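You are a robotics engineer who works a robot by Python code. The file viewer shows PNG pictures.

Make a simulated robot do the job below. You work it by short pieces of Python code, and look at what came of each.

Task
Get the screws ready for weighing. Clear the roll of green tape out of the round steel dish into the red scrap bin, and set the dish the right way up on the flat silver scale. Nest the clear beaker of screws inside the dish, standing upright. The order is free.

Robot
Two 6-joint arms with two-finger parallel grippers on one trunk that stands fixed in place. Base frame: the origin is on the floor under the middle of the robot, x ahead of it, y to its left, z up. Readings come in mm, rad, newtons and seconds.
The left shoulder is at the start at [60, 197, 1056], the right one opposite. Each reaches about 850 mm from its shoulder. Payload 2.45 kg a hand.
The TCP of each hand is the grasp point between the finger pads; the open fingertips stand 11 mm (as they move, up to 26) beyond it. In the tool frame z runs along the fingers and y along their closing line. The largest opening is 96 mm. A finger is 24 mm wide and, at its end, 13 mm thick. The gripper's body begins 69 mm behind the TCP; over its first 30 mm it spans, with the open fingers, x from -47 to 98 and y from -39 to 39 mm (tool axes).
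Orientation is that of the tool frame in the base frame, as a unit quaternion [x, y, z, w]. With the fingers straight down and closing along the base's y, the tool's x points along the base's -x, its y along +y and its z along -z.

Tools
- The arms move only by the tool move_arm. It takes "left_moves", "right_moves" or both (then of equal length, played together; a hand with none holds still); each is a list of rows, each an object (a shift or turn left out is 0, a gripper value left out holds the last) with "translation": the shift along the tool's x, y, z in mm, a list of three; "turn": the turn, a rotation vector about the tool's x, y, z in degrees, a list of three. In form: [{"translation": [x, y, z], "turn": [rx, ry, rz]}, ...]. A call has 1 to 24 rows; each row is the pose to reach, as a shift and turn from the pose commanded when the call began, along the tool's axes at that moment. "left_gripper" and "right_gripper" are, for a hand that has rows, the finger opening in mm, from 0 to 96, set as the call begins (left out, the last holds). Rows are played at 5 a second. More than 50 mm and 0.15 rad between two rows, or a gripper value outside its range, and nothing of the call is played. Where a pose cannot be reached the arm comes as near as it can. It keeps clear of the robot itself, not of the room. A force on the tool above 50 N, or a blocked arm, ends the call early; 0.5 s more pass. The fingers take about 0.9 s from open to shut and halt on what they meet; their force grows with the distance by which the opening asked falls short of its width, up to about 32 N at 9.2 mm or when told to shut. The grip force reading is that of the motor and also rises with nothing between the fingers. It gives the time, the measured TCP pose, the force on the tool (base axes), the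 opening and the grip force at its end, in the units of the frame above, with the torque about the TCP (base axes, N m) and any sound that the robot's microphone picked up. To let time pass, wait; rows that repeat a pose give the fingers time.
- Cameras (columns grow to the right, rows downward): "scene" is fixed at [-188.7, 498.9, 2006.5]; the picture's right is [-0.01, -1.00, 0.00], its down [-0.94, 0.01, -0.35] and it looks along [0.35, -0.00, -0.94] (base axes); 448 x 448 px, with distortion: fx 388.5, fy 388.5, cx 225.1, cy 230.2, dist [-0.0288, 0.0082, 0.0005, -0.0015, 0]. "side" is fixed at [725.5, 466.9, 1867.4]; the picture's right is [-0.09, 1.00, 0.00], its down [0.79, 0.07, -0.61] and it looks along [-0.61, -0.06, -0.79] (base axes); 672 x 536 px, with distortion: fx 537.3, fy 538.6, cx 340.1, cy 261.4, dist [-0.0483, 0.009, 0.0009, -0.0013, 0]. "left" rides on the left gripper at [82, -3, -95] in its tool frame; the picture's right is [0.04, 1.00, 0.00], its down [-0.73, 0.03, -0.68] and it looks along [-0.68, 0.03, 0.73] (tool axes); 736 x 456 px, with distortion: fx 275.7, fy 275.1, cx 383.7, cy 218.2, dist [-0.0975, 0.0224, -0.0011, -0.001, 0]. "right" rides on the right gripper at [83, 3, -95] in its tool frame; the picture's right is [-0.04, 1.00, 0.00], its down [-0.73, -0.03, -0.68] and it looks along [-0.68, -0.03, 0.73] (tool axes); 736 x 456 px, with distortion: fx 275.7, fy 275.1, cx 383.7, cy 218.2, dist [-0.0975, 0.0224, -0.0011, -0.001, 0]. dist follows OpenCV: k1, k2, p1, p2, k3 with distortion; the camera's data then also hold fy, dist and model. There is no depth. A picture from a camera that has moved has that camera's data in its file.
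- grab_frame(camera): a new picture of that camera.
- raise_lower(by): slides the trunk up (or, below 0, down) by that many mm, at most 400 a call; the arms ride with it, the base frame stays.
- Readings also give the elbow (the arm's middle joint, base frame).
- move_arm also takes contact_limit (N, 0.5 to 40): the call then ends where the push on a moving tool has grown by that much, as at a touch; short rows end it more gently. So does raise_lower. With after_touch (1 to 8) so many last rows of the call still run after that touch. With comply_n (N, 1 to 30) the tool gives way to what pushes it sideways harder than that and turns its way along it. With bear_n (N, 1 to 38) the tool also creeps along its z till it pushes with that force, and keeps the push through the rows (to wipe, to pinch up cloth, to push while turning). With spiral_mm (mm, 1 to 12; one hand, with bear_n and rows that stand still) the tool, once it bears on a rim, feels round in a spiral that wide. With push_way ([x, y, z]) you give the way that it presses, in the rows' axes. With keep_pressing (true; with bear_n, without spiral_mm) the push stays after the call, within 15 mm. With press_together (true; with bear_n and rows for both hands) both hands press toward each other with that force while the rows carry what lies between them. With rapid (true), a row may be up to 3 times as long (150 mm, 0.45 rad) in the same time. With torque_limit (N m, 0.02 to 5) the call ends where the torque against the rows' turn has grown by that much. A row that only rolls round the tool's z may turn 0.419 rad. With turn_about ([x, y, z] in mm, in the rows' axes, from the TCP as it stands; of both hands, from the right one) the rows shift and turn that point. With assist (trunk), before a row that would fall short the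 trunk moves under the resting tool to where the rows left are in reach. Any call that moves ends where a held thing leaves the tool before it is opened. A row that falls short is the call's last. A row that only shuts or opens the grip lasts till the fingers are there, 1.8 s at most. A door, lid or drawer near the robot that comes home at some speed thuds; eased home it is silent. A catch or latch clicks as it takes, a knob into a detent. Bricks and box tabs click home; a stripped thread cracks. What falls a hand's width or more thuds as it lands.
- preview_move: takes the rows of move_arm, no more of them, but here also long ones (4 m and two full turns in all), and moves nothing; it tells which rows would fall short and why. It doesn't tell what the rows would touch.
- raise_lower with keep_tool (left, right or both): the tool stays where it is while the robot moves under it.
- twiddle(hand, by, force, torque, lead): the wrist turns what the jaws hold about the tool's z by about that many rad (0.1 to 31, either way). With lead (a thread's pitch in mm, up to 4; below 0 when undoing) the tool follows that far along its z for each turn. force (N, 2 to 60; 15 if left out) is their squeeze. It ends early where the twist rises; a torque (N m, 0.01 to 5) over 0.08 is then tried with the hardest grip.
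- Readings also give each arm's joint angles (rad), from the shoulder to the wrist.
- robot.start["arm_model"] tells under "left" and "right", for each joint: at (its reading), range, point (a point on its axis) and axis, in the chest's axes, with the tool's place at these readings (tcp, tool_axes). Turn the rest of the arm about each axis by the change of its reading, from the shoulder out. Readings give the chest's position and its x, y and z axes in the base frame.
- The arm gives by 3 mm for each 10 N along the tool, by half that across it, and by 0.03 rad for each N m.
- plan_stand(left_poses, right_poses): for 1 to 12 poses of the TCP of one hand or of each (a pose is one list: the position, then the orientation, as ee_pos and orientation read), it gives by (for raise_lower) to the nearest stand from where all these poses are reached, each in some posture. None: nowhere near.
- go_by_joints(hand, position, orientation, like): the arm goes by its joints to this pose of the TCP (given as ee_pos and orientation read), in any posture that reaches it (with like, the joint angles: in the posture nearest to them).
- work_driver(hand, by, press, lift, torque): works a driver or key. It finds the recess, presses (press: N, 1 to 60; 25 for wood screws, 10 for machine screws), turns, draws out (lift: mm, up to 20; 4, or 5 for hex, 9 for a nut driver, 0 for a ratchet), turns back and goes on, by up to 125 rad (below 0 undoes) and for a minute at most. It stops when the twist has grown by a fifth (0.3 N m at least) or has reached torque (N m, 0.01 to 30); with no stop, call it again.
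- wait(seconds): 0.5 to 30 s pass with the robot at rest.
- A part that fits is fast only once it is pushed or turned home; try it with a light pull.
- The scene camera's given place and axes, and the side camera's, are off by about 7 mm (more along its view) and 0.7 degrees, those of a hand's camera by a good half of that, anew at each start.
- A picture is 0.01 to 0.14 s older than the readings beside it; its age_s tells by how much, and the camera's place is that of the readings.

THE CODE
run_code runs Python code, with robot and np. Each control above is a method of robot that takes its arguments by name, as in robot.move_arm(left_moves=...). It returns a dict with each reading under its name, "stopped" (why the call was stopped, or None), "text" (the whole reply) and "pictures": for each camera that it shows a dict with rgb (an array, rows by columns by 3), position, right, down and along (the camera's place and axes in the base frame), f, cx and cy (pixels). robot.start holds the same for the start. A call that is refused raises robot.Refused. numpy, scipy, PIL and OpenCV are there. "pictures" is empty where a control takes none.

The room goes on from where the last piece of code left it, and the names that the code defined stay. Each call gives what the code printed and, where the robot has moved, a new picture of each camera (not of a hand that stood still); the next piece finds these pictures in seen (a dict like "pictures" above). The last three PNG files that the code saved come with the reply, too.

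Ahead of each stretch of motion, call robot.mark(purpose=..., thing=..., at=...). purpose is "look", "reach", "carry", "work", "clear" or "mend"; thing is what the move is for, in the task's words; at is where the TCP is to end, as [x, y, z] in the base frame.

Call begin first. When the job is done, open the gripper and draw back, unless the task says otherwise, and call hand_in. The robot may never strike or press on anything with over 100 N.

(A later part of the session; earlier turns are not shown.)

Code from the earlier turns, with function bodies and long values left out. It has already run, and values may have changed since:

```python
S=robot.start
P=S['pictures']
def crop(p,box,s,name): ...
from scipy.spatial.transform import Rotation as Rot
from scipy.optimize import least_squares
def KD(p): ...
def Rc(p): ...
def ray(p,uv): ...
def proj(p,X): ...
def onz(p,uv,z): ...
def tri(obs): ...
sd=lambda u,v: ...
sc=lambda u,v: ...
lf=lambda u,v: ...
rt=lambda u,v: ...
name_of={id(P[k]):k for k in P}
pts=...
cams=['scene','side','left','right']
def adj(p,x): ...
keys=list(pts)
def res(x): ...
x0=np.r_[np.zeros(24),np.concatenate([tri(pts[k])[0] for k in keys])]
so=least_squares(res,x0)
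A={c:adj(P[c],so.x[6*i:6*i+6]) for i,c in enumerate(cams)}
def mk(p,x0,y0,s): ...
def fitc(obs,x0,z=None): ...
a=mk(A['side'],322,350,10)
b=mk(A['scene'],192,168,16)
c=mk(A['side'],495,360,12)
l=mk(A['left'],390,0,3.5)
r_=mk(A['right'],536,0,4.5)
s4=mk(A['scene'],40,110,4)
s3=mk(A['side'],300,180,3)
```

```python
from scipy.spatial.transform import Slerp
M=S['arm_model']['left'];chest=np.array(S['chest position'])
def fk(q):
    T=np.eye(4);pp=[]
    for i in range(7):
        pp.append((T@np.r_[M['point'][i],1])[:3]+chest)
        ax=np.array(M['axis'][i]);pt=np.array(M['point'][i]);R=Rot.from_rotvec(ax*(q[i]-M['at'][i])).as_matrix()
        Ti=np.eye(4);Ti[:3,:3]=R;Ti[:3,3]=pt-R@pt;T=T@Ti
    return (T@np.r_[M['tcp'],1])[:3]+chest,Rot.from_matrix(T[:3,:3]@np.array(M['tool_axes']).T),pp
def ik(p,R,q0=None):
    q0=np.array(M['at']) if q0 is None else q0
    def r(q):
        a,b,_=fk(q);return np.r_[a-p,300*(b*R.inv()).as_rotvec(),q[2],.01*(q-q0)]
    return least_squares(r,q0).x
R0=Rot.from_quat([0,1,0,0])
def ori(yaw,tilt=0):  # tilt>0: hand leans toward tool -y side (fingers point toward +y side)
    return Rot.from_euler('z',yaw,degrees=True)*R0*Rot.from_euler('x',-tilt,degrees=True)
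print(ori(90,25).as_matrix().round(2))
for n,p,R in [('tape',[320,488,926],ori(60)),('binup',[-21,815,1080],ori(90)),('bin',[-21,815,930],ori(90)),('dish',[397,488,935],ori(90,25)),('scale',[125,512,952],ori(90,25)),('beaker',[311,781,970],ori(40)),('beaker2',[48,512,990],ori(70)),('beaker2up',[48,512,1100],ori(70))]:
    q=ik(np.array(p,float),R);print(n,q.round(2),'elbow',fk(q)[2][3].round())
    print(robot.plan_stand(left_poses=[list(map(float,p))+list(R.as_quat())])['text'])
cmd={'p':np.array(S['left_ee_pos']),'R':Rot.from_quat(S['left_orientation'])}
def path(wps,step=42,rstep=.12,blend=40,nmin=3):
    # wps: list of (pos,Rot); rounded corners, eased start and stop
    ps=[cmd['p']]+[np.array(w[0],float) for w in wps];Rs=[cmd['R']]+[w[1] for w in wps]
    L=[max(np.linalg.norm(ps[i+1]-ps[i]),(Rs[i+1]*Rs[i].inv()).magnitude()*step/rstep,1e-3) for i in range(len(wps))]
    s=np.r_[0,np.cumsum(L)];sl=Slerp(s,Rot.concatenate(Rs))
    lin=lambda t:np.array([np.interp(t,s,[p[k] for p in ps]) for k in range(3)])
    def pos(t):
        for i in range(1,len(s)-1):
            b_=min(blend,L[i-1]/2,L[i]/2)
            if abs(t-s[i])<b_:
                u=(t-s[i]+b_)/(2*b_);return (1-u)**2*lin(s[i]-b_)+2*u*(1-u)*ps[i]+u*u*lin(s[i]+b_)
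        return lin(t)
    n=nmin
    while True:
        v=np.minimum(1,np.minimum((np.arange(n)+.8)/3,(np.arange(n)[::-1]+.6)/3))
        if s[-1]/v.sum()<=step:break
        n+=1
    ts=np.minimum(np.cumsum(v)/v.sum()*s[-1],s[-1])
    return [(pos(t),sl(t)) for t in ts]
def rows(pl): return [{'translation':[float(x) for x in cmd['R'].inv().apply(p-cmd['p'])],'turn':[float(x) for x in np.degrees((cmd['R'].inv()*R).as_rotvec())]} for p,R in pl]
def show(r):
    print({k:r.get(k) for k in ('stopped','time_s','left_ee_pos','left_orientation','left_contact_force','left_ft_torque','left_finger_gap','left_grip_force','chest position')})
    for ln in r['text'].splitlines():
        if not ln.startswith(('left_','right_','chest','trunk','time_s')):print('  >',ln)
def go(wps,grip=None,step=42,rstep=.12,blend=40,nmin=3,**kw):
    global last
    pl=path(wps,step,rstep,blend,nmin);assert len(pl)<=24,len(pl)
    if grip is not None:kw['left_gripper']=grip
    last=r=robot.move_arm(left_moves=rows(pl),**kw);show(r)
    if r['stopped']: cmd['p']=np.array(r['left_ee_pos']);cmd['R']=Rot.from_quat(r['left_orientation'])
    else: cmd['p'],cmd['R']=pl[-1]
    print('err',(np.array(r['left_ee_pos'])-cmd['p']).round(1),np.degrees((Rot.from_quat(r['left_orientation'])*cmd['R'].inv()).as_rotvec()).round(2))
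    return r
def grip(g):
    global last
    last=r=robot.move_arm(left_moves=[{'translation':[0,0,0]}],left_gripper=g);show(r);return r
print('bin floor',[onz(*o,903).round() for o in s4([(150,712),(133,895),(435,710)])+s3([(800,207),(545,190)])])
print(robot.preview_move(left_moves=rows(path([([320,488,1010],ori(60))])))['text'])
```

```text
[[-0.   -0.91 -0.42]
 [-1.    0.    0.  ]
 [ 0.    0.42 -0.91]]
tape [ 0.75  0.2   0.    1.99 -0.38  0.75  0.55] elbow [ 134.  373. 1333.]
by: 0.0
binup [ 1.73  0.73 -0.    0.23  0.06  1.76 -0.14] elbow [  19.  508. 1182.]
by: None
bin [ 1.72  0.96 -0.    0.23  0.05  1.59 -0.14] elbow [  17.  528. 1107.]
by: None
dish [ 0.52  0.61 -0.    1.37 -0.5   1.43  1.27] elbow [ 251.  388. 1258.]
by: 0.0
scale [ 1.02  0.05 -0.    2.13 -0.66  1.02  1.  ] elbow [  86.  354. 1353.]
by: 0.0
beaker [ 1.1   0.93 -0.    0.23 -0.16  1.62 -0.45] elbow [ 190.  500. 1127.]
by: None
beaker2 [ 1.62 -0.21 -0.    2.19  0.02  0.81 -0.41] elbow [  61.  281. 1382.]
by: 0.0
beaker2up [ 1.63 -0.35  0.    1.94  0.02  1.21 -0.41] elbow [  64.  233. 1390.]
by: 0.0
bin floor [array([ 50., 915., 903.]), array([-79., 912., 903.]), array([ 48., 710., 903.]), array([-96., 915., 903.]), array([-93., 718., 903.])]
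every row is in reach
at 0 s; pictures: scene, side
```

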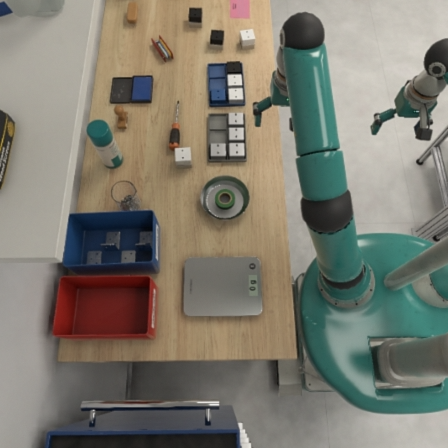

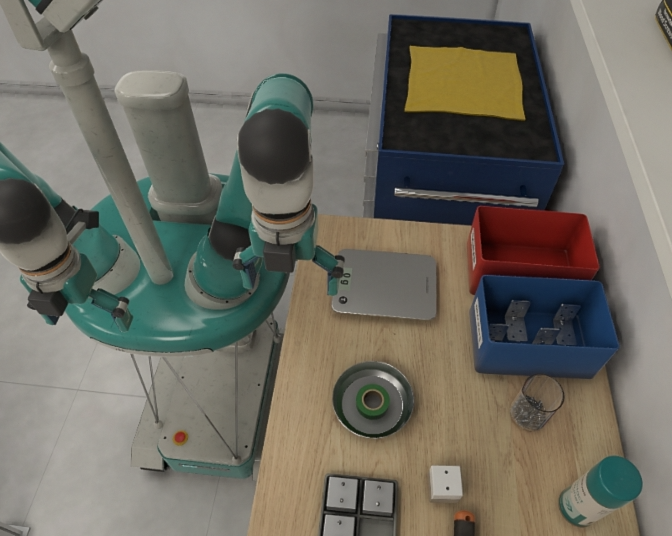

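```python
def ori(yaw,tilt=0,pitch=0):
    return Rot.from_euler('z',yaw,degrees=True)*Rot.from_euler('y',-pitch,degrees=True)*R0*Rot.from_euler('x',-tilt,degrees=True)
print(ori(90,0,20).as_matrix().round(2))
ok=True
for n,p,R in [('tape',[319,483,928],ori(75,0,20)),('binup',[-21,835,1050],ori(90,0,20)),('bin',[-21,850,930],ori(90,0,20)),('beaker',[311,781,970],ori(95,0,20)),('beakerup',[311,770,1040],ori(95,0,20)),('beaker2',[48,512,990],ori(110,0,20)),('beaker2up',[48,512,1080],ori(110,0,20))]:
    q=ik(np.array(p,float),R);t=robot.plan_stand(left_poses=[list(map(float,p))+list(R.as_quat())]);print(n,q.round(2),'elbow',fk(q)[2][3].round(),t['text'])
    ok&=t['by']==0
if ok:
    Rt=ori(75,0,20);zt=Rt.apply([0,0,1]);pt=np.array([320,488,915.])-14*zt
    robot.mark(purpose='reach',thing='roll of green tape',at=[float(x) for x in pt.round()])
    go([(pt-60*zt,Rt)],grip=80,rstep=.135)
```

```text
[[-0.   -1.    0.  ]
 [-0.94  0.    0.34]
 [-0.34 -0.   -0.94]]
tape [ 0.62  0.11 -0.    2.27 -1.13  0.54  1.61] elbow [ 117.  350. 1350.] by: 0.0
binup [ 1.75  0.53  0.    0.77  0.12  1.16 -0.18] elbow [  25.  476. 1242.] by: None
bin [ 1.73  0.66 -0.    0.92  0.13  0.87 -0.2 ] elbow [  23.  498. 1204.] by: 0.0
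beaker [ 1.03  0.61  0.    0.97 -0.43  1.    0.76] elbow [ 172.  463. 1230.] by: 0.0
beakerup [ 1.    0.53  0.    0.88 -0.42  1.17  0.72] elbow [ 168.  449. 1252.] by: 0.0
beaker2 [ 1.49 -0.37 -0.    2.45 -0.42  0.43  0.78] elbow [  52.  228. 1390.] by: 0.0
beaker2up [ 1.47 -0.53 -0.    2.24 -0.26  0.78  0.59] elbow [  46.  174. 1391.] by: 0.0
at 0 s; pictures: scene, side
```

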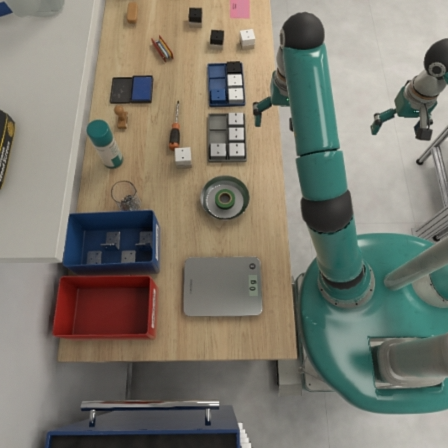

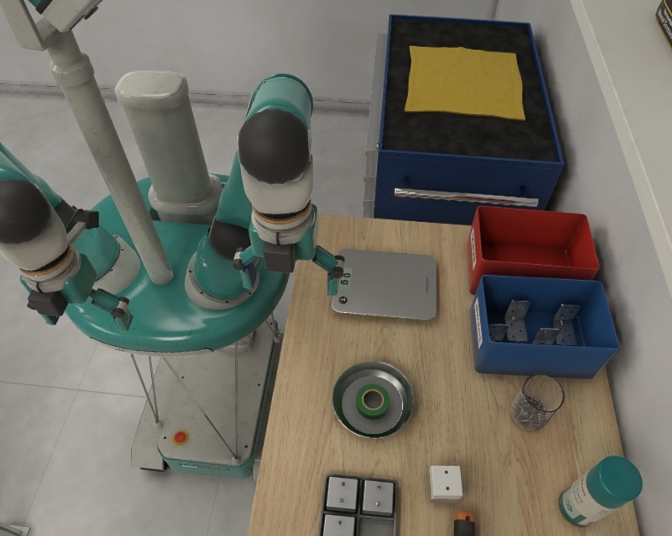

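```python
for pit in (20,25):
  for z in (1065,1040,1020,1000,970,930):
    o=[]
    for y in (760,800,820,835,850,860):
        R=ori(90,0,pit);t=robot.plan_stand(left_poses=[[-21.,y,z]+list(R.as_quat())]);o.append((y,t['by'],float(ik(np.array([-21.,y,z]),R)[3].round(2))))
    print(pit,z,o)
Rt=ori(50,0,20);Rb=ori(90,0,20)
print(robot.preview_move(left_moves=rows([(np.array(p,float),R) for p,R in [([317,484,928],Rt),([280,484,1050],Rt),([0,600,1068],Rb),([-21,760,1065],Rb),([-21,848,1010],Rb),([-21,850,930],Rb)]]))['text'])
crop(P['scene'],(360,30,448,150),9,'a.png');crop(P['side'],(0,170,140,340),6,'b.png');crop(P['side'],(225,180,355,305),8,'c.png')
```

```text
20 1065 [(760, 0.0, 1.29), (800, 0.0, 1.03), (820, None, 0.86), (835, None, 0.7), (850, None, 0.43), (860, None, 0.23)]
20 1040 [(760, 0.0, 1.35), (800, 0.0, 1.1), (820, 0.0, 0.95), (835, None, 0.8), (850, None, 0.61), (860, None, 0.39)]
20 1020 [(760, 0.0, 1.39), (800, 0.0, 1.15), (820, 0.0, 1.0), (835, None, 0.87), (850, None, 0.7), (860, None, 0.55)]
20 1000 [(760, 0.0, 1.43), (800, 0.0, 1.19), (820, 0.0, 1.05), (835, 0.0, 0.92), (850, None, 0.77), (860, None, 0.64)]
20 970 [(760, 0.0, 1.48), (800, 0.0, 1.24), (820, 0.0, 1.11), (835, 0.0, 0.99), (850, None, 0.85), (860, None, 0.74)]
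20 930 [(760, 0.0, 1.52), (800, 0.0, 1.29), (820, 0.0, 1.16), (835, 0.0, 1.05), (850, 0.0, 0.92), (860, None, 0.82)]
25 1065 [(760, 0.0, 1.41), (800, 0.0, 1.18), (820, 0.0, 1.04), (835, 0.0, 0.91), (850, None, 0.77), (860, None, 0.64)]
25 1040 [(760, 0.0, 1.46), (800, 0.0, 1.24), (820, 0.0, 1.11), (835, 0.0, 0.99), (850, None, 0.86), (860, None, 0.75)]
25 1020 [(760, 0.0, 1.5), (800, 0.0, 1.28), (820, 0.0, 1.15), (835, 0.0, 1.04), (850, 0.0, 0.92), (860, None, 0.82)]
25 1000 [(760, 0.0, 1.53), (800, 0.0, 1.32), (820, 0.0, 1.19), (835, 0.0, 1.09), (850, 0.0, 0.97), (860, None, 0.88)]
25 970 [(760, 0.0, 1.58), (800, 0.0, 1.36), (820, 0.0, 1.24), (835, 0.0, 1.14), (850, 0.0, 1.03), (860, 0.0, 0.94)]
25 930 [(760, 0.0, 1.62), (800, 0.0, 1.41), (820, 0.0, 1.29), (835, 0.0, 1.19), (850, 0.0, 1.08), (860, 0.0, 1.0)]
every row is in reach
at 0 s; pictures: scene, side, a.png, b.png, c.png
```

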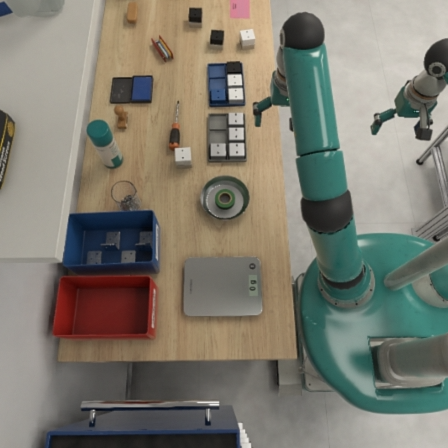

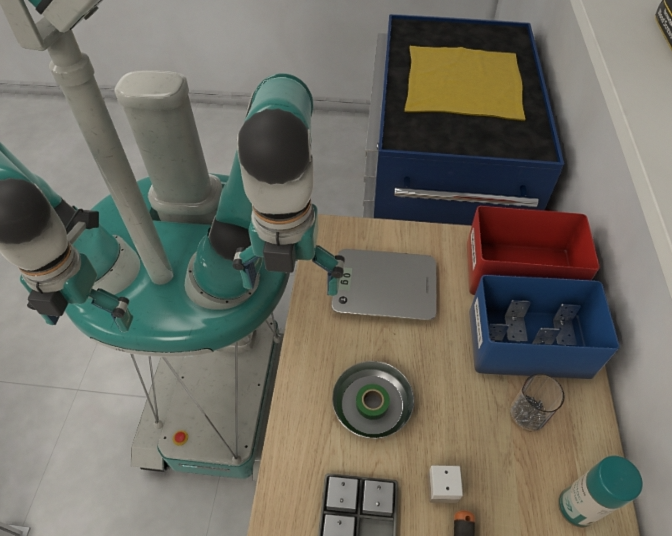

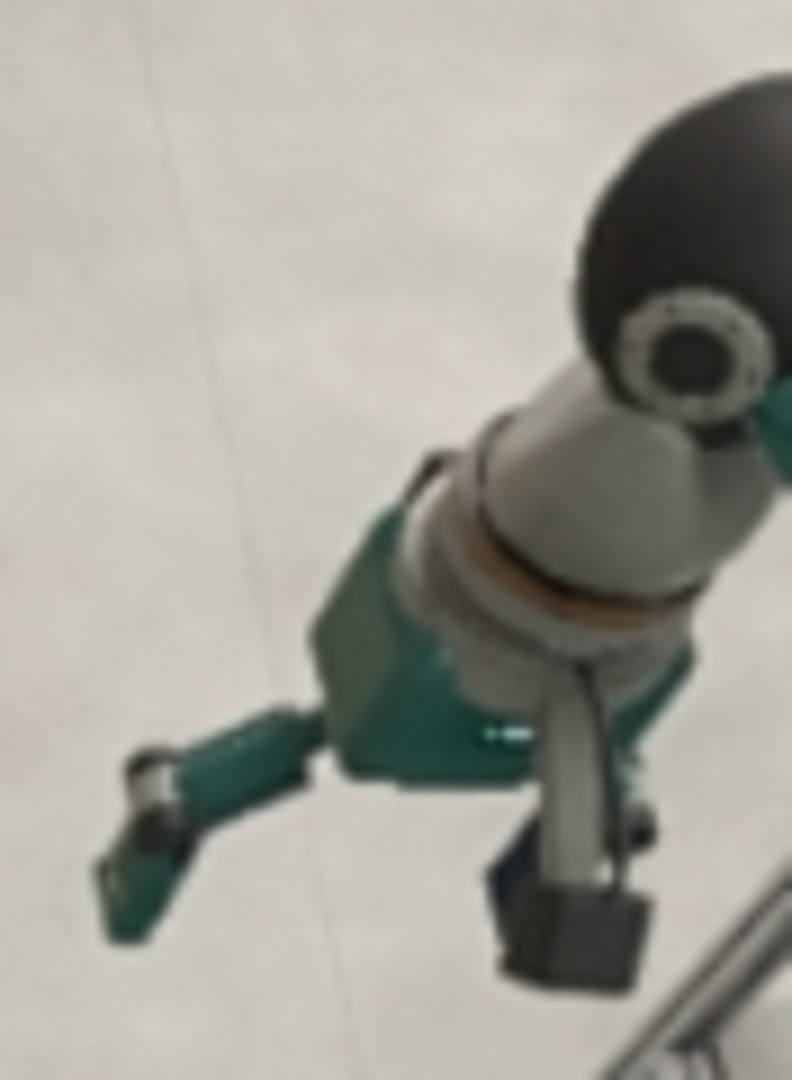

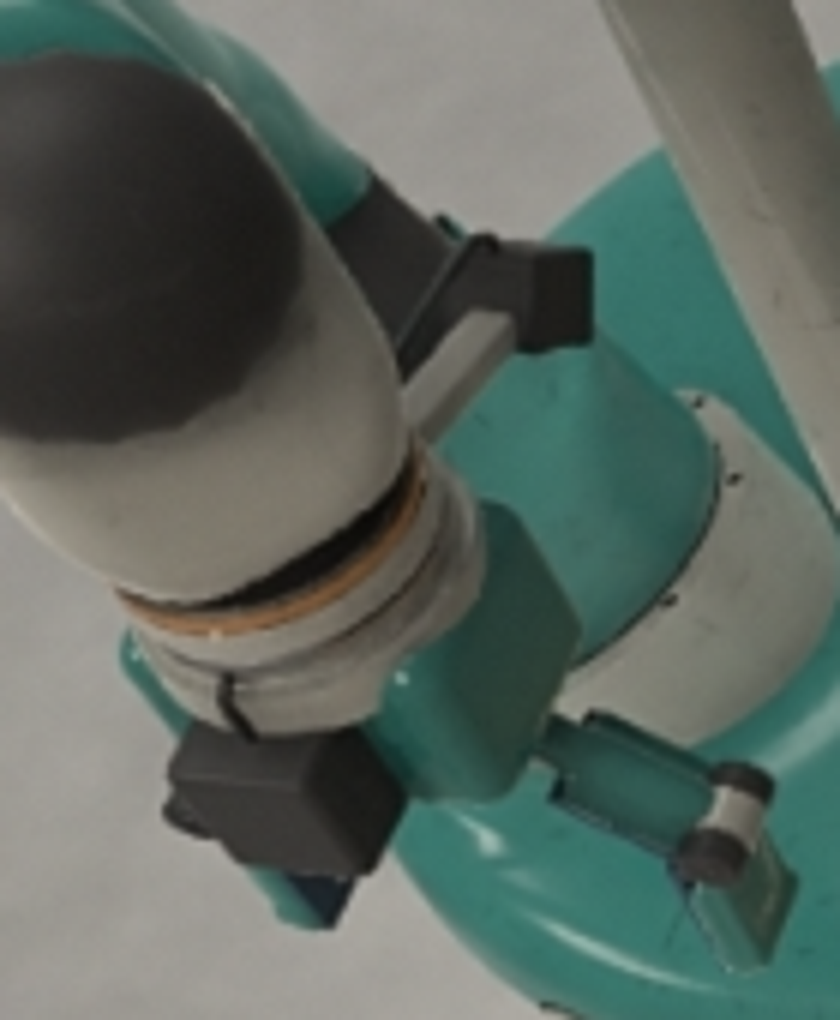

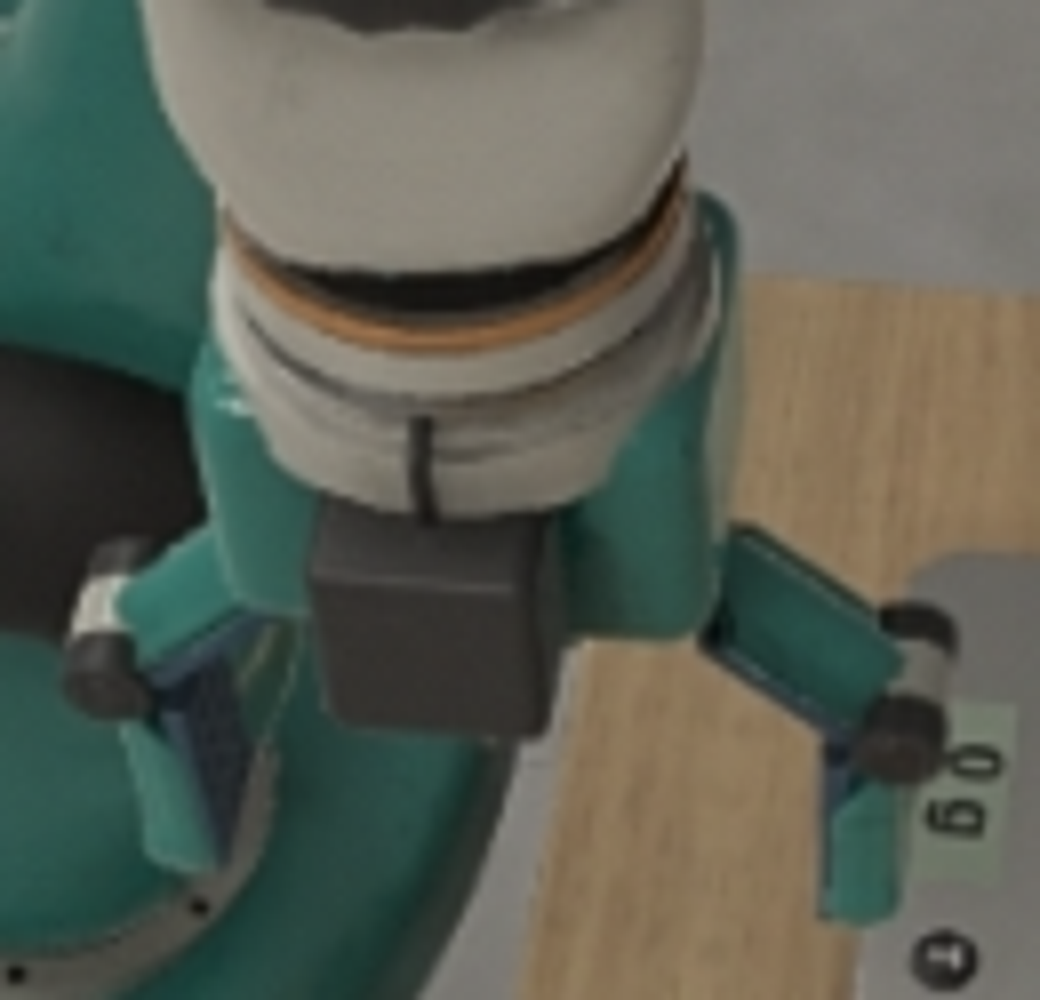

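```python
zt=Rt.apply([0,0,1]);pt=np.array([320,488,915.])-14*zt
robot.mark(purpose='reach',thing='roll of green tape',at=[float(x) for x in pt.round()])
r=go([(pt-55*zt,Rt)],grip=80,rstep=.135)
```

```text
{'stopped': None, 'time_s': 3.2, 'left_ee_pos': [303.7, 469.6, 979.2], 'left_orientation': [-0.416, 0.893, 0.07, 0.156], 'left_contact_force': [0.6, 0.2, 0.6], 'left_ft_torque': [0.01, 0.0, -0.01], 'left_finger_gap': 80.1, 'left_grip_force': 0.1, 'chest position': [-0.1, 1.2, 1053.6]}
  > left joints allow a turn about the tool's z of: [3.665, -2.269]
err [-1.1 -0.3 -0.6] [-0.41 -0.01 -0.09]
at 3 s; pictures: scene, left, side
```

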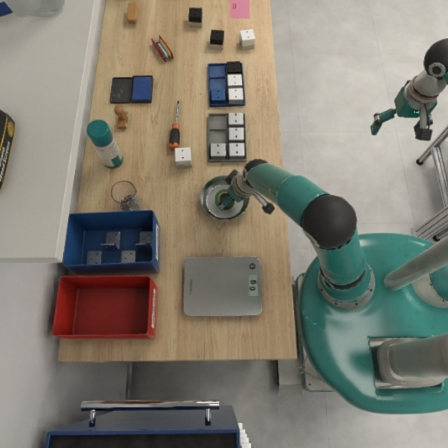

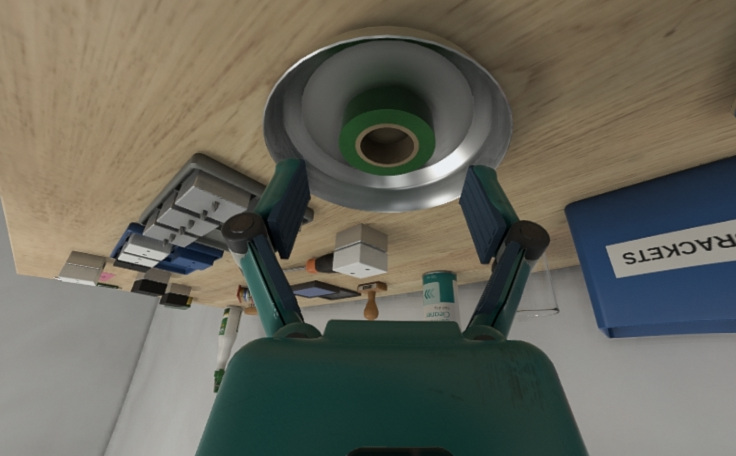

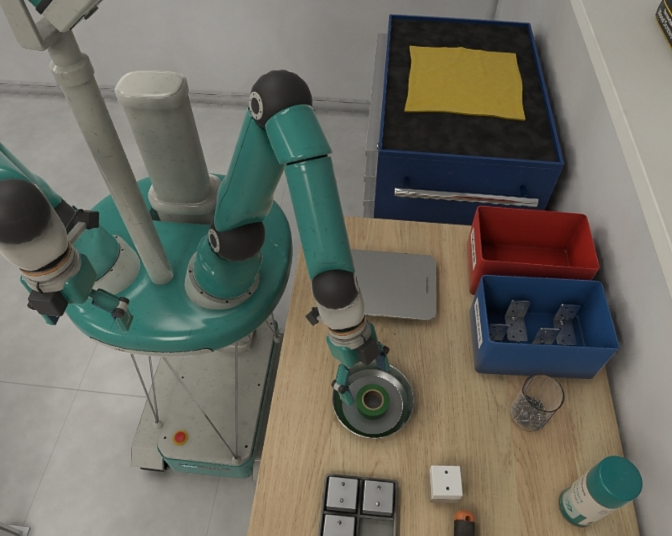

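```python
P1=dict(seen);r1=r
crop(P1['left'],(250,10,530,230),4.5,'a.png')
crop(P1['left'],(130,140,580,340),3,'b.png')
print({k:v for k,v in P1['left'].items() if k!='rgb'})
def toolproj(p,r,X): return proj(p,Rot.from_quat(r['left_orientation']).apply(X)+r['left_ee_pos']).round(1)
print(toolproj(P['left'],S,[[12,-48,11],[12,48,11],[-12,-48,11],[-12,48,11]]))
print(toolproj(A['left'],S,[[12,-48,11],[12,48,11],[-12,-48,11],[-12,48,11]]))
for e in (14,17,20):print(e,toolproj(P1['left'],r,[[12,-40,e],[12,40,e],[-12,-40,e],[-12,40,e]]).tolist())
crop(P['left'],(130,140,580,340),3,'c.png')
```

```text
{'position': array([ 235.5,  383.1, 1039.5]), 'right': array([-0.7877,  0.6157, -0.0172]), 'down': array([0.2724, 0.3733, 0.8868]), 'along': array([ 0.5525,  0.6939, -0.4619]), 'f': 275.7, 'cx': 383.7, 'cy': 218.2, 'fy': 275.1, 'dist': array([-0.0975,  0.0224, -0.0011, -0.001 ,  0.    ]), 'model': 'radial', 'age_s': 0.09}
[[281.2 171.4]
 [491.2 178.6]
 [291.  211.2]
 [477.6 216.9]]
[[280.3 165.4]
 [486.9 172.1]
 [290.1 205.2]
 [474.  210.5]]
14 [[299.8, 170.8], [470.4, 176.4], [307.3, 209.7], [459.3, 214.0]]
17 [[301.2, 167.3], [468.9, 172.8], [308.5, 206.0], [458.1, 210.3]]
20 [[302.6, 164.0], [467.5, 169.4], [309.6, 202.4], [457.1, 206.7]]
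at 3 s; pictures: a.png, b.png, c.png
```

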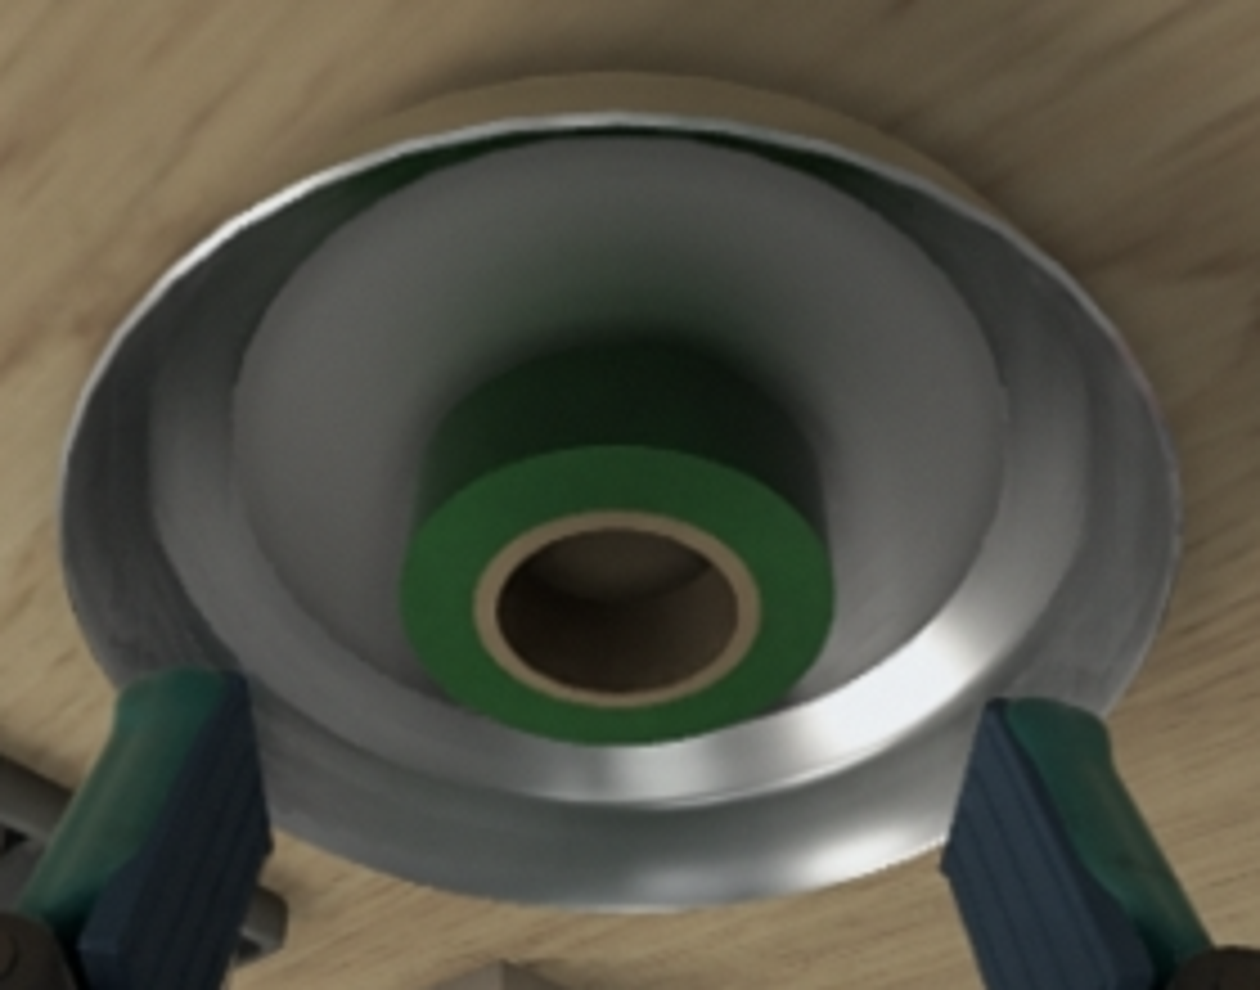

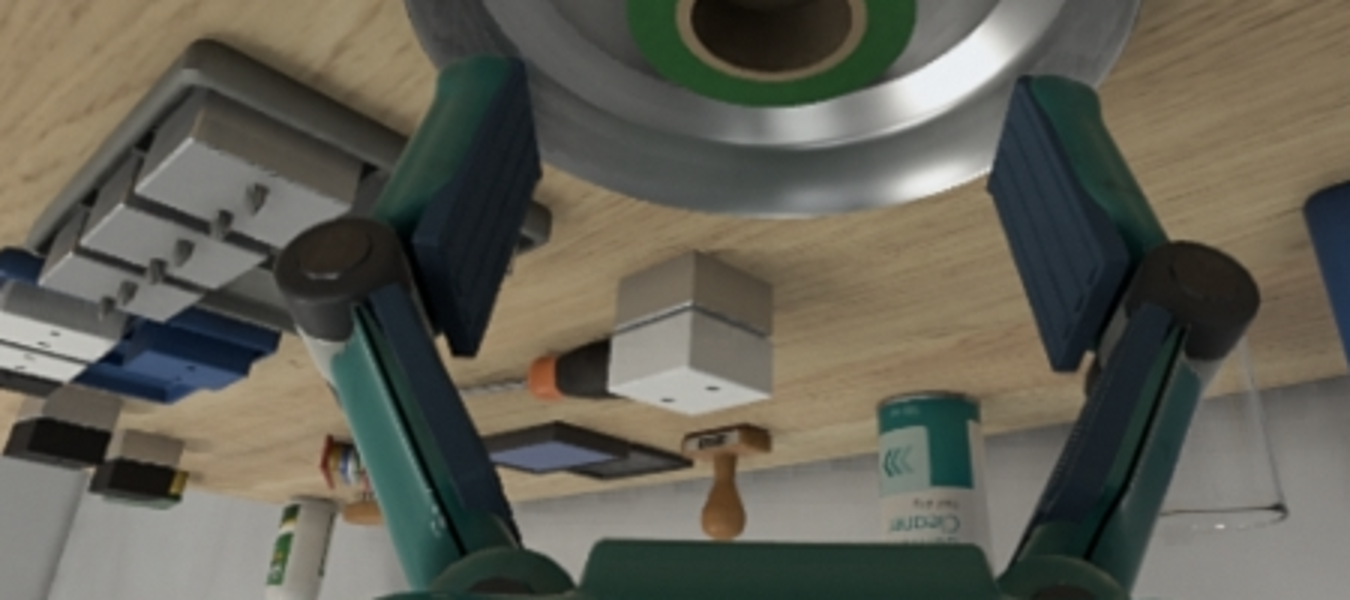

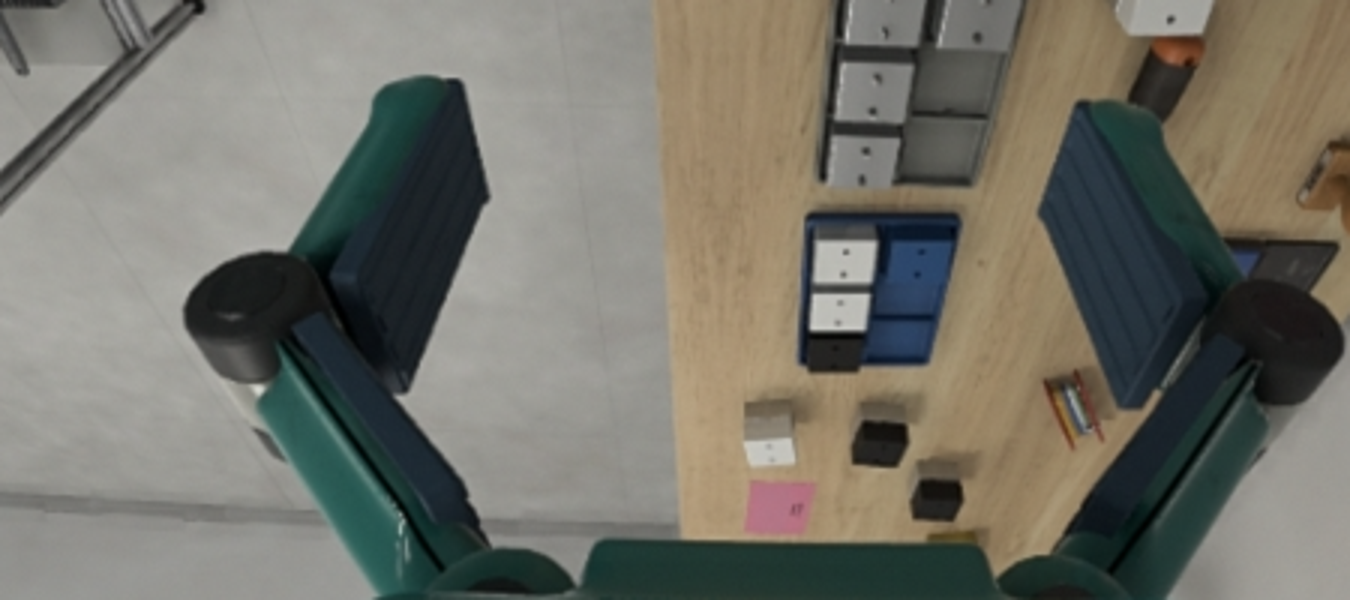

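```python
def adjc(p,x): # error given in the camera's own axes
    B=Rc(p).T;return adj(p,np.r_[B@x[:3],B@x[3:]])
kind={id(P[k]):k for k in P};kind[id(P1['left'])]='left'
a=mk(P['side'],322,350,10);b=mk(P['scene'],192,168,16);c=mk(P['side'],495,360,12);l=mk(P['left'],390,0,3.5);r_=mk(P['right'],536,0,4.5);s4=mk(P['scene'],40,110,4);s3=mk(P['side'],300,180,3)
h=mk(P1['left'],250,10,4.5);h3=mk(P1['left'],130,140,3);l3=mk(P['left'],130,140,3)
circ={
'rim':(a([(107,490),(510,113),(920,500),(520,888),(230,768),(800,232),(220,225),(800,770)])+b([(133,480),(530,120),(922,480),(530,840),(830,718)])+l([(97,170),(245,331),(444,110),(380,258),(140,282)])+r_([(546,260),(680,384),(660,0),(850,335)])+h([(58,510),(620,111),(1184,520),(640,912),(270,196),(1000,214),(110,333),(1135,360),(400,878),(900,862),(90,645),(1150,660)]),[320,488,75,930]),
'floor':(a([(200,540),(500,256),(810,550),(510,842),(740,370),(290,760)])+b([(225,520),(530,264),(826,530),(530,800),(280,680)])+l([(129,160),(245,277),(380,110),(325,240)])+h([(233,420),(620,138),(1005,440),(380,199),(860,203),(900,643),(330,632),(950,590)]),[320,488,57,902]),
'mid':(h([(150,440),(1087,450),(620,803),(900,737),(350,745),(1010,650),(200,610)])+a([(500,190),(855,500),(700,255),(300,255)])+b([(530,200)]),[320,488,65,912]),
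'tape':(a([(340,495),(510,337),(682,500),(510,660)])+b([(368,485),(530,333),(690,485),(530,635)])+l([(192,160),(275,71),(336,140),(255,230)])+r_([(715,165),(770,214),(820,0)])+h([(400,590),(620,444),(835,600),(615,745),(470,485),(770,490),(450,697),(780,703)]),[320,488,31,922]),
'beaker':(c([(327,360),(540,168),(825,430),(640,620),(430,535),(730,250)])+s4([(285,328),(335,284),(385,325)])+l([(912,280),(960,318),(1119,165),(1070,129),(980,168),(1060,268)]),[311,781,35,992]),
}
pts2={k:list(v) for k,v in pts.items() if k not in('tape','brim')}
pts2['c1']+=h3([(712,388)]);pts2['c2']+=h3([(668,400)])
known=[(o,Rot.from_quat(S['left_orientation']).apply(X)+S['left_ee_pos'],1.5) for o,X in zip(l3([(463,80),(1077,101),(491,197),(1038,213)]),[[11.5,-48,11],[11.5,48,11],[-11.5,-48,11],[-11.5,48,11]])]
def bundle(x0=None):
    global XC,CI,PT
    keys=list(pts2);ck=list(circ)
    pics={id(p):p for L in list(pts2.values())+[v[0] for v in circ.values()] for p,uv in L}
    def res(x):
        r=[]
        for i in range(4):
            s=1 if i<2 else .55;r+=list(x[6*i:6*i+3]/(5*s))+list(x[6*i+3:6*i+6]/(.45*s))
        C={i:adjc(p,x[6*cams.index(kind[i]):][:6]) for i,p in pics.items()}
        X=x[24:24+3*len(keys)].reshape(-1,3);Cc=x[24+3*len(keys):].reshape(-1,4)
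        for k,Xk in zip(keys,X):
            for p,uv in pts2[k]: r+=list((proj(C[id(p)],Xk)[0]-uv)/(.5 if k[0] in 'ABCDct' else 1))
        for k,cc in zip(ck,Cc):
            for p,uv in circ[k][0]: r.append((np.linalg.norm(onz(C[id(p)],uv,cc[3])[:2]-cc[:2])-cc[2])/(.9 if any(p is q for q in P.values()) else .5))
        for (p,uv),Xk,s in known: r+=list((proj(C[id(p)],Xk)[0]-uv)/s)
        z=[X[keys.index(k)][2] for k in keys if k[0] in 'rb']; r+=list((np.array(z)-np.mean(z))/1.5)
        z=[X[keys.index(k)][2] for k in keys if k[0] in 'ABCD']; r+=list((np.array(z)-np.mean(z))/.7)
        return np.array(r)
    x0=np.r_[np.zeros(24),np.concatenate([tri(pts2[k])[0] for k in keys]),np.concatenate([circ[k][1] for k in ck])]
    so=least_squares(res,x0,max_nfev=12,diff_step=None);XC=dict(zip(cams,so.x[:24].reshape(4,6)));print(so.cost,len(so.fun));print(so.x[:24].reshape(4,6).round(2))
    PT=dict(zip(keys,so.x[24:24+3*len(keys)].reshape(-1,3)));CI=dict(zip(ck,so.x[24+3*len(keys):].reshape(-1,4)))
    for k,v in {**PT,**CI}.items():
        if k[0] not in 'BCD':print(k,v.round(1))
bundle()
fix=lambda p,k:adjc(p,XC[k])
H=fix(P1['left'],'left')
for z in (899,901,903,905):print(z,np.linalg.norm(onz(H,h([(620,338)])[0][1],z)[:2]-CI['tape'][:2]).round(1),np.linalg.norm(onz(H,h([(620,71)])[0][1],z)[:2]-CI['rim'][:2]).round(1))
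print([o[1] for o in h3([(523,60),(1020,77),(542,174),(987,187)])])
for e in (14,16,18,20):print(e,toolproj(H,r1,[[11.5,-40,e],[11.5,40,e],[-11.5,-40,e],[-11.5,40,e]]).tolist())
```

```text
48.21943691313018 265
[[ 0.66 -1.06  1.99 -0.48  0.29  0.21]
 [ 2.06 -0.86  2.84 -0.16 -0.22 -0.18]
 [-0.74  3.09 -3.98  0.    0.24  0.14]
 [-1.17 -2.65 -0.16  0.   -0.09 -0.34]]
c1 [445.6 618.  947.7]
c2 [471.5 619.9 947.8]
A1 [475.3 448.3 928.1]
A2 [501.4 448.3 927.9]
tare [102.1 412.4 918.2]
r1 [ -95.5  685.  1025.1]
r2 [ -95.4  915.1 1025.4]
r3 [  51.6  915.  1025.7]
r4 [  51.9  684.1 1025.4]
b1 [  89.9  682.  1025.5]
b2 [  81.5  913.8 1025.7]
b3 [ 227.9  916.  1025.6]
b4 [ 235.7  687.2 1025.2]
rim [317.3 488.4  75.1 928.4]
floor [318.  488.7  57.6 899.1]
mid [317.5 487.8  66.9 909.6]
tape [317.8 488.5  31.2 921.5]
beaker [308.4 780.7  35.  994.2]
899 29.9 63.9
901 31.4 64.9
903 32.8 65.9
905 34.3 66.9
[(304.0, 159.66666666666666), (469.6666666666667, 165.33333333333334), (310.33333333333337, 197.66666666666666), (458.6666666666667, 202.0)]
14 [[302.7, 166.9], [467.7, 172.0], [309.4, 203.6], [457.6, 207.6]]
16 [[303.6, 164.6], [466.8, 169.8], [310.1, 201.3], [456.8, 205.2]]
18 [[304.4, 162.5], [465.8, 167.6], [310.8, 198.9], [456.1, 202.9]]
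20 [[305.3, 160.3], [464.9, 165.4], [311.5, 196.7], [455.4, 200.6]]
at 3 s; pictures: none, as the robot has not moved
```

```python
pt=np.array([318.3,488.6,915.])-16*zt
robot.mark(purpose='reach',thing='roll of green tape',at=[float(x) for x in pt.round()])
r=go([(pt,Rt)],step=20)
if not r['stopped'] and np.linalg.norm(r['left_contact_force'])<4: r=grip(54)
```

```text
{'stopped': None, 'time_s': 4.7, 'left_ee_pos': [314.2, 483.3, 929.9], 'left_orientation': [-0.416, 0.893, 0.07, 0.156], 'left_contact_force': [0.9, -0.1, 0.3], 'left_ft_torque': [-0.02, 0.02, -0.01], 'left_finger_gap': 80.1, 'left_grip_force': 0.1, 'chest position': [-0.1, 1.4, 1053.6]}
  > left joints allow a turn about the tool's z of: [4.014, -2.094]
err [-0.6 -1.1 -0.1] [-0.41 -0.01 -0.09]
{'stopped': None, 'time_s': 5.5, 'left_ee_pos': [316.0, 482.4, 930.7], 'left_orientation': [-0.414, 0.894, 0.073, 0.156], 'left_contact_force': [0.0, 0.0, -0.8], 'left_ft_torque': [0.0, 0.0, 0.01], 'left_finger_gap': 61.4, 'left_grip_force': 20.3, 'chest position': [-0.1, 1.2, 1053.6]}
  > left joints allow a turn about the tool's z of: [4.014, -2.094]
at 6 s; pictures: scene, left, side
```

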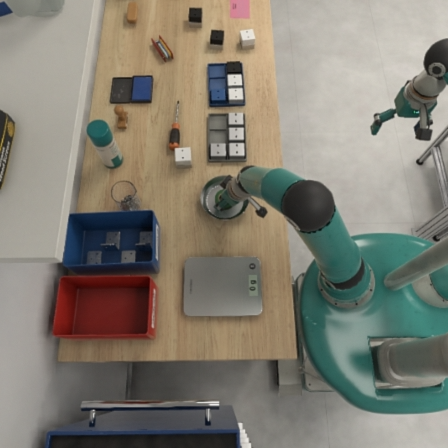

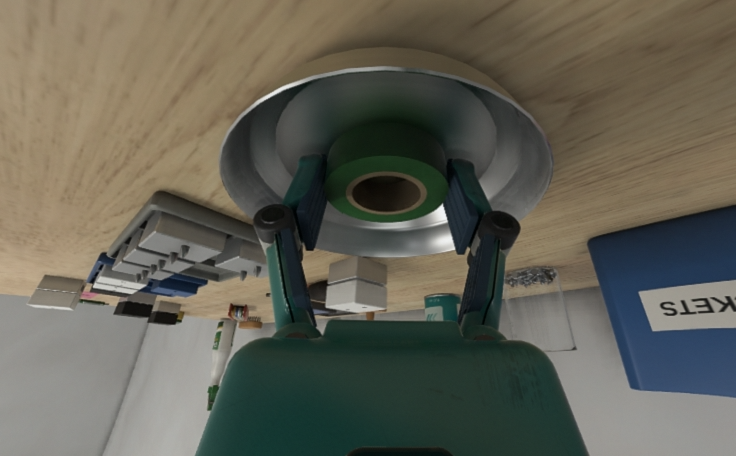

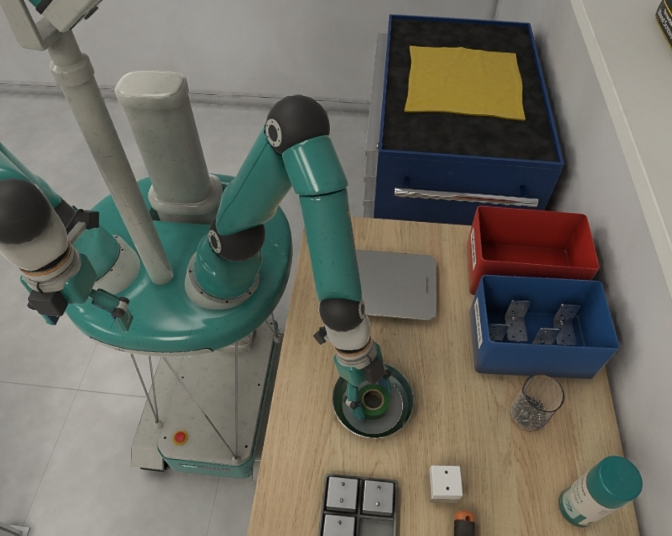

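```python
P2=dict(seen);r2=r
w=[([315,484,995],Rt),([215,585,1085],ori(65,0,20)),([-22,780,1080],Rb),([-22,820,1040],Rb)]
pv=robot.preview_move(left_moves=rows(path(w,blend=35)))['text'];print(pv)
if 'every row' in pv:
    robot.mark(purpose='carry',thing='roll of green tape',at=[-22,842,935])
    r=go(w,blend=35)
```

```text
every row is in reach
{'stopped': None, 'time_s': 9.4, 'left_ee_pos': [-21.7, 820.2, 1038.4], 'left_orientation': [-0.694, 0.698, 0.124, 0.124], 'left_contact_force': [-0.3, -0.1, 0.0], 'left_ft_torque': [0.02, 0.01, 0.01], 'left_finger_gap': 60.9, 'left_grip_force': 20.0, 'chest position': [-0.3, 1.3, 1053.6]}
  > left joints allow a turn about the tool's z of: [2.793, -3.142]
err [ 0.3  0.2 -1.6] [ 0.2   0.06 -0.32]
at 9 s; pictures: scene, left, side
```

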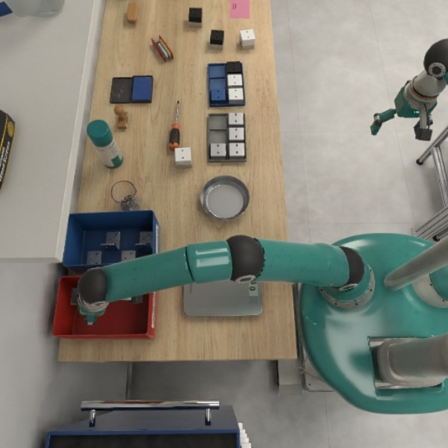

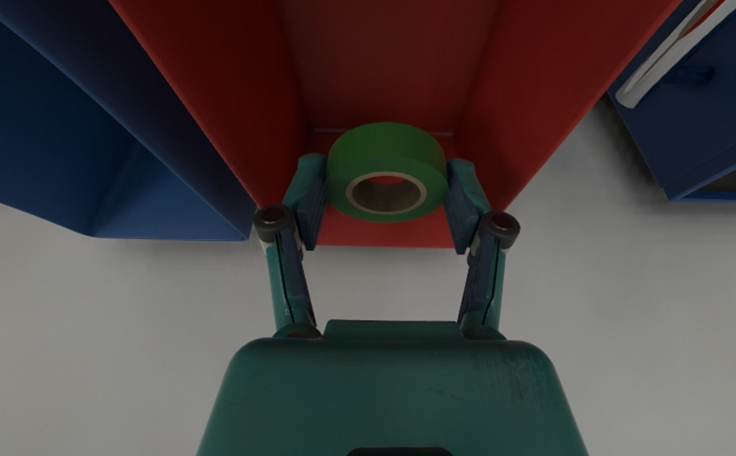

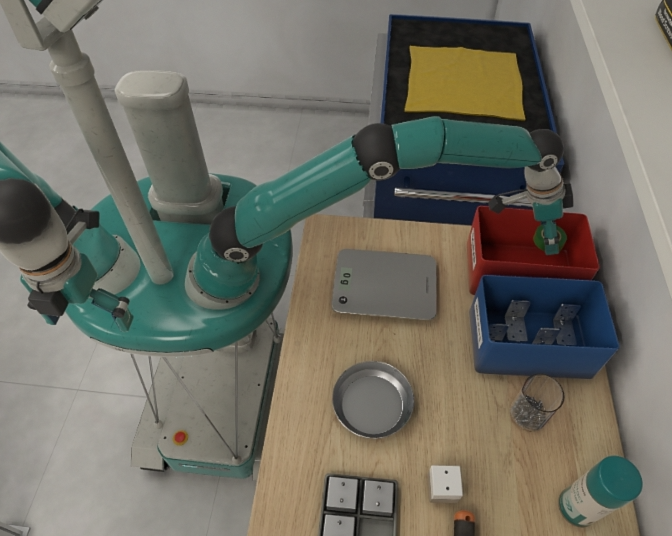

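```python
P3=dict(seen);r3=r;H=fix(P3['left'],'left')
print([onz(H,uv,1025).round() for uv in [(110,0),(255,203),(680,0),(507,209),(385,247)]])
print([onz(H,uv,902).round() for uv in [(313,129),(453,133)]])
crop(P3['side'],(440,100,640,300),5,'a.png')
Sd=fix(P3['side'],'side')
print((toolproj(Sd,r,[[98,0,-90],[82,0,-95],[0,0,0],[0,0,23],[0,0,-222],[110,0,-110]])-[440,100]+.5)*5)
print(robot.preview_move(left_moves=rows(path([([-22,840,1000],Rb),([-22,845,936],Rb)],step=25)))['text'])
```

```text
[array([  53.,  739., 1025.]), array([  53.,  843., 1025.]), array([ -93.,  734., 1025.]), array([ -94.,  843., 1025.]), array([ -24.,  908., 1025.])]
[array([ 48., 907., 902.]), array([-92., 907., 902.])]
[[266.  556. ]
 [306.  541. ]
 [541.  664.5]
 [544.5 700. ]
 [499.5 257.5]
 [227.5 527. ]]
every row is in reach
at 9 s; pictures: scene, side, a.png
```

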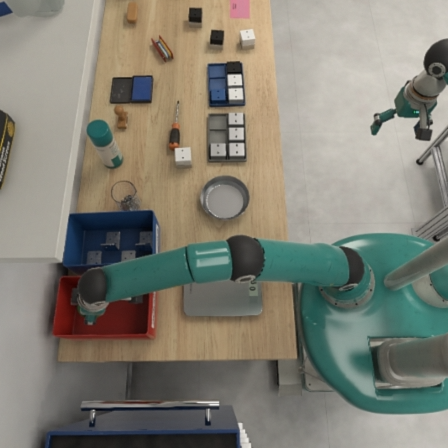

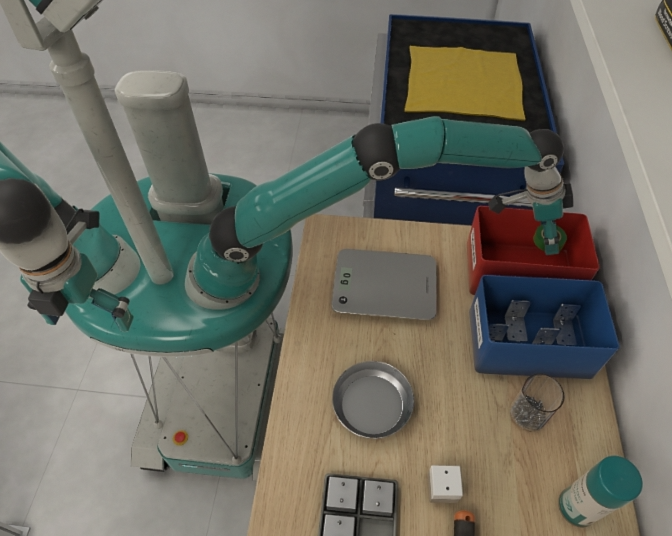

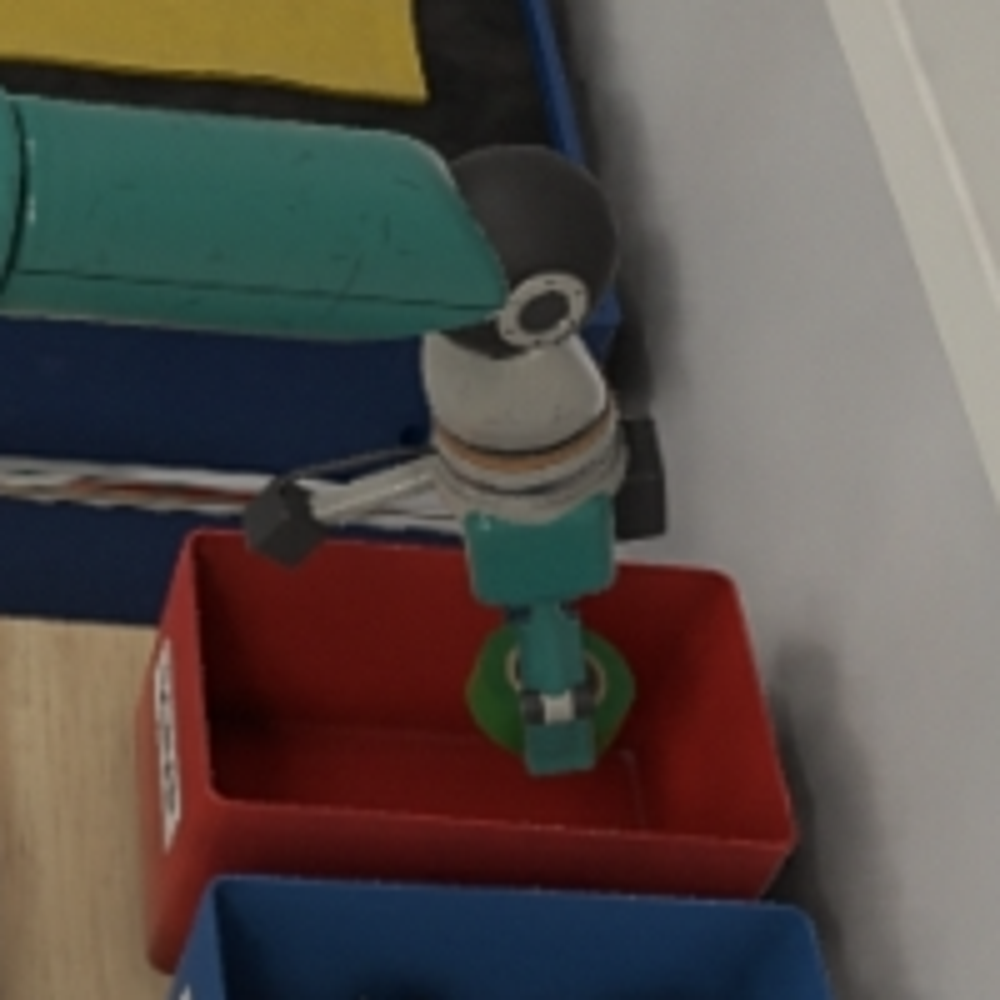

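```python
robot.mark(purpose='carry',thing='roll of green tape',at=[-21,845,935])
r=go([([-21,840,1000],Rb),([-21,845,935],Rb)],step=25)
if not r['stopped']:
    robot.mark(purpose='clear',thing='roll of green tape',at=[-21,780,1075])
    r=grip(72)
```

```text
{'stopped': None, 'time_s': 11.2, 'left_ee_pos': [-19.3, 845.8, 934.9], 'left_orientation': [-0.694, 0.698, 0.124, 0.124], 'left_contact_force': [-0.4, 0.0, 0.2], 'left_ft_torque': [0.03, 0.0, -0.02], 'left_finger_gap': 60.9, 'left_grip_force': 19.9, 'chest position': [-0.3, 1.3, 1053.6]}
  > left joints allow a turn about the tool's z of: [2.793, -3.142]
err [ 1.7  0.8 -0.1] [ 0.2   0.06 -0.32]
{'stopped': None, 'time_s': 11.7, 'left_ee_pos': [-19.3, 845.7, 935.1], 'left_orientation': [0.697, -0.696, -0.123, -0.124], 'left_contact_force': [0.5, -0.6, 0.3], 'left_ft_torque': [-0.01, -0.01, 0.03], 'left_finger_gap': 71.9, 'left_grip_force': 0.1, 'chest position': [-0.3, 1.2, 1053.6]}
  > left joints allow a turn about the tool's z of: [2.793, -3.142]
at 12 s; pictures: scene, left, side
```

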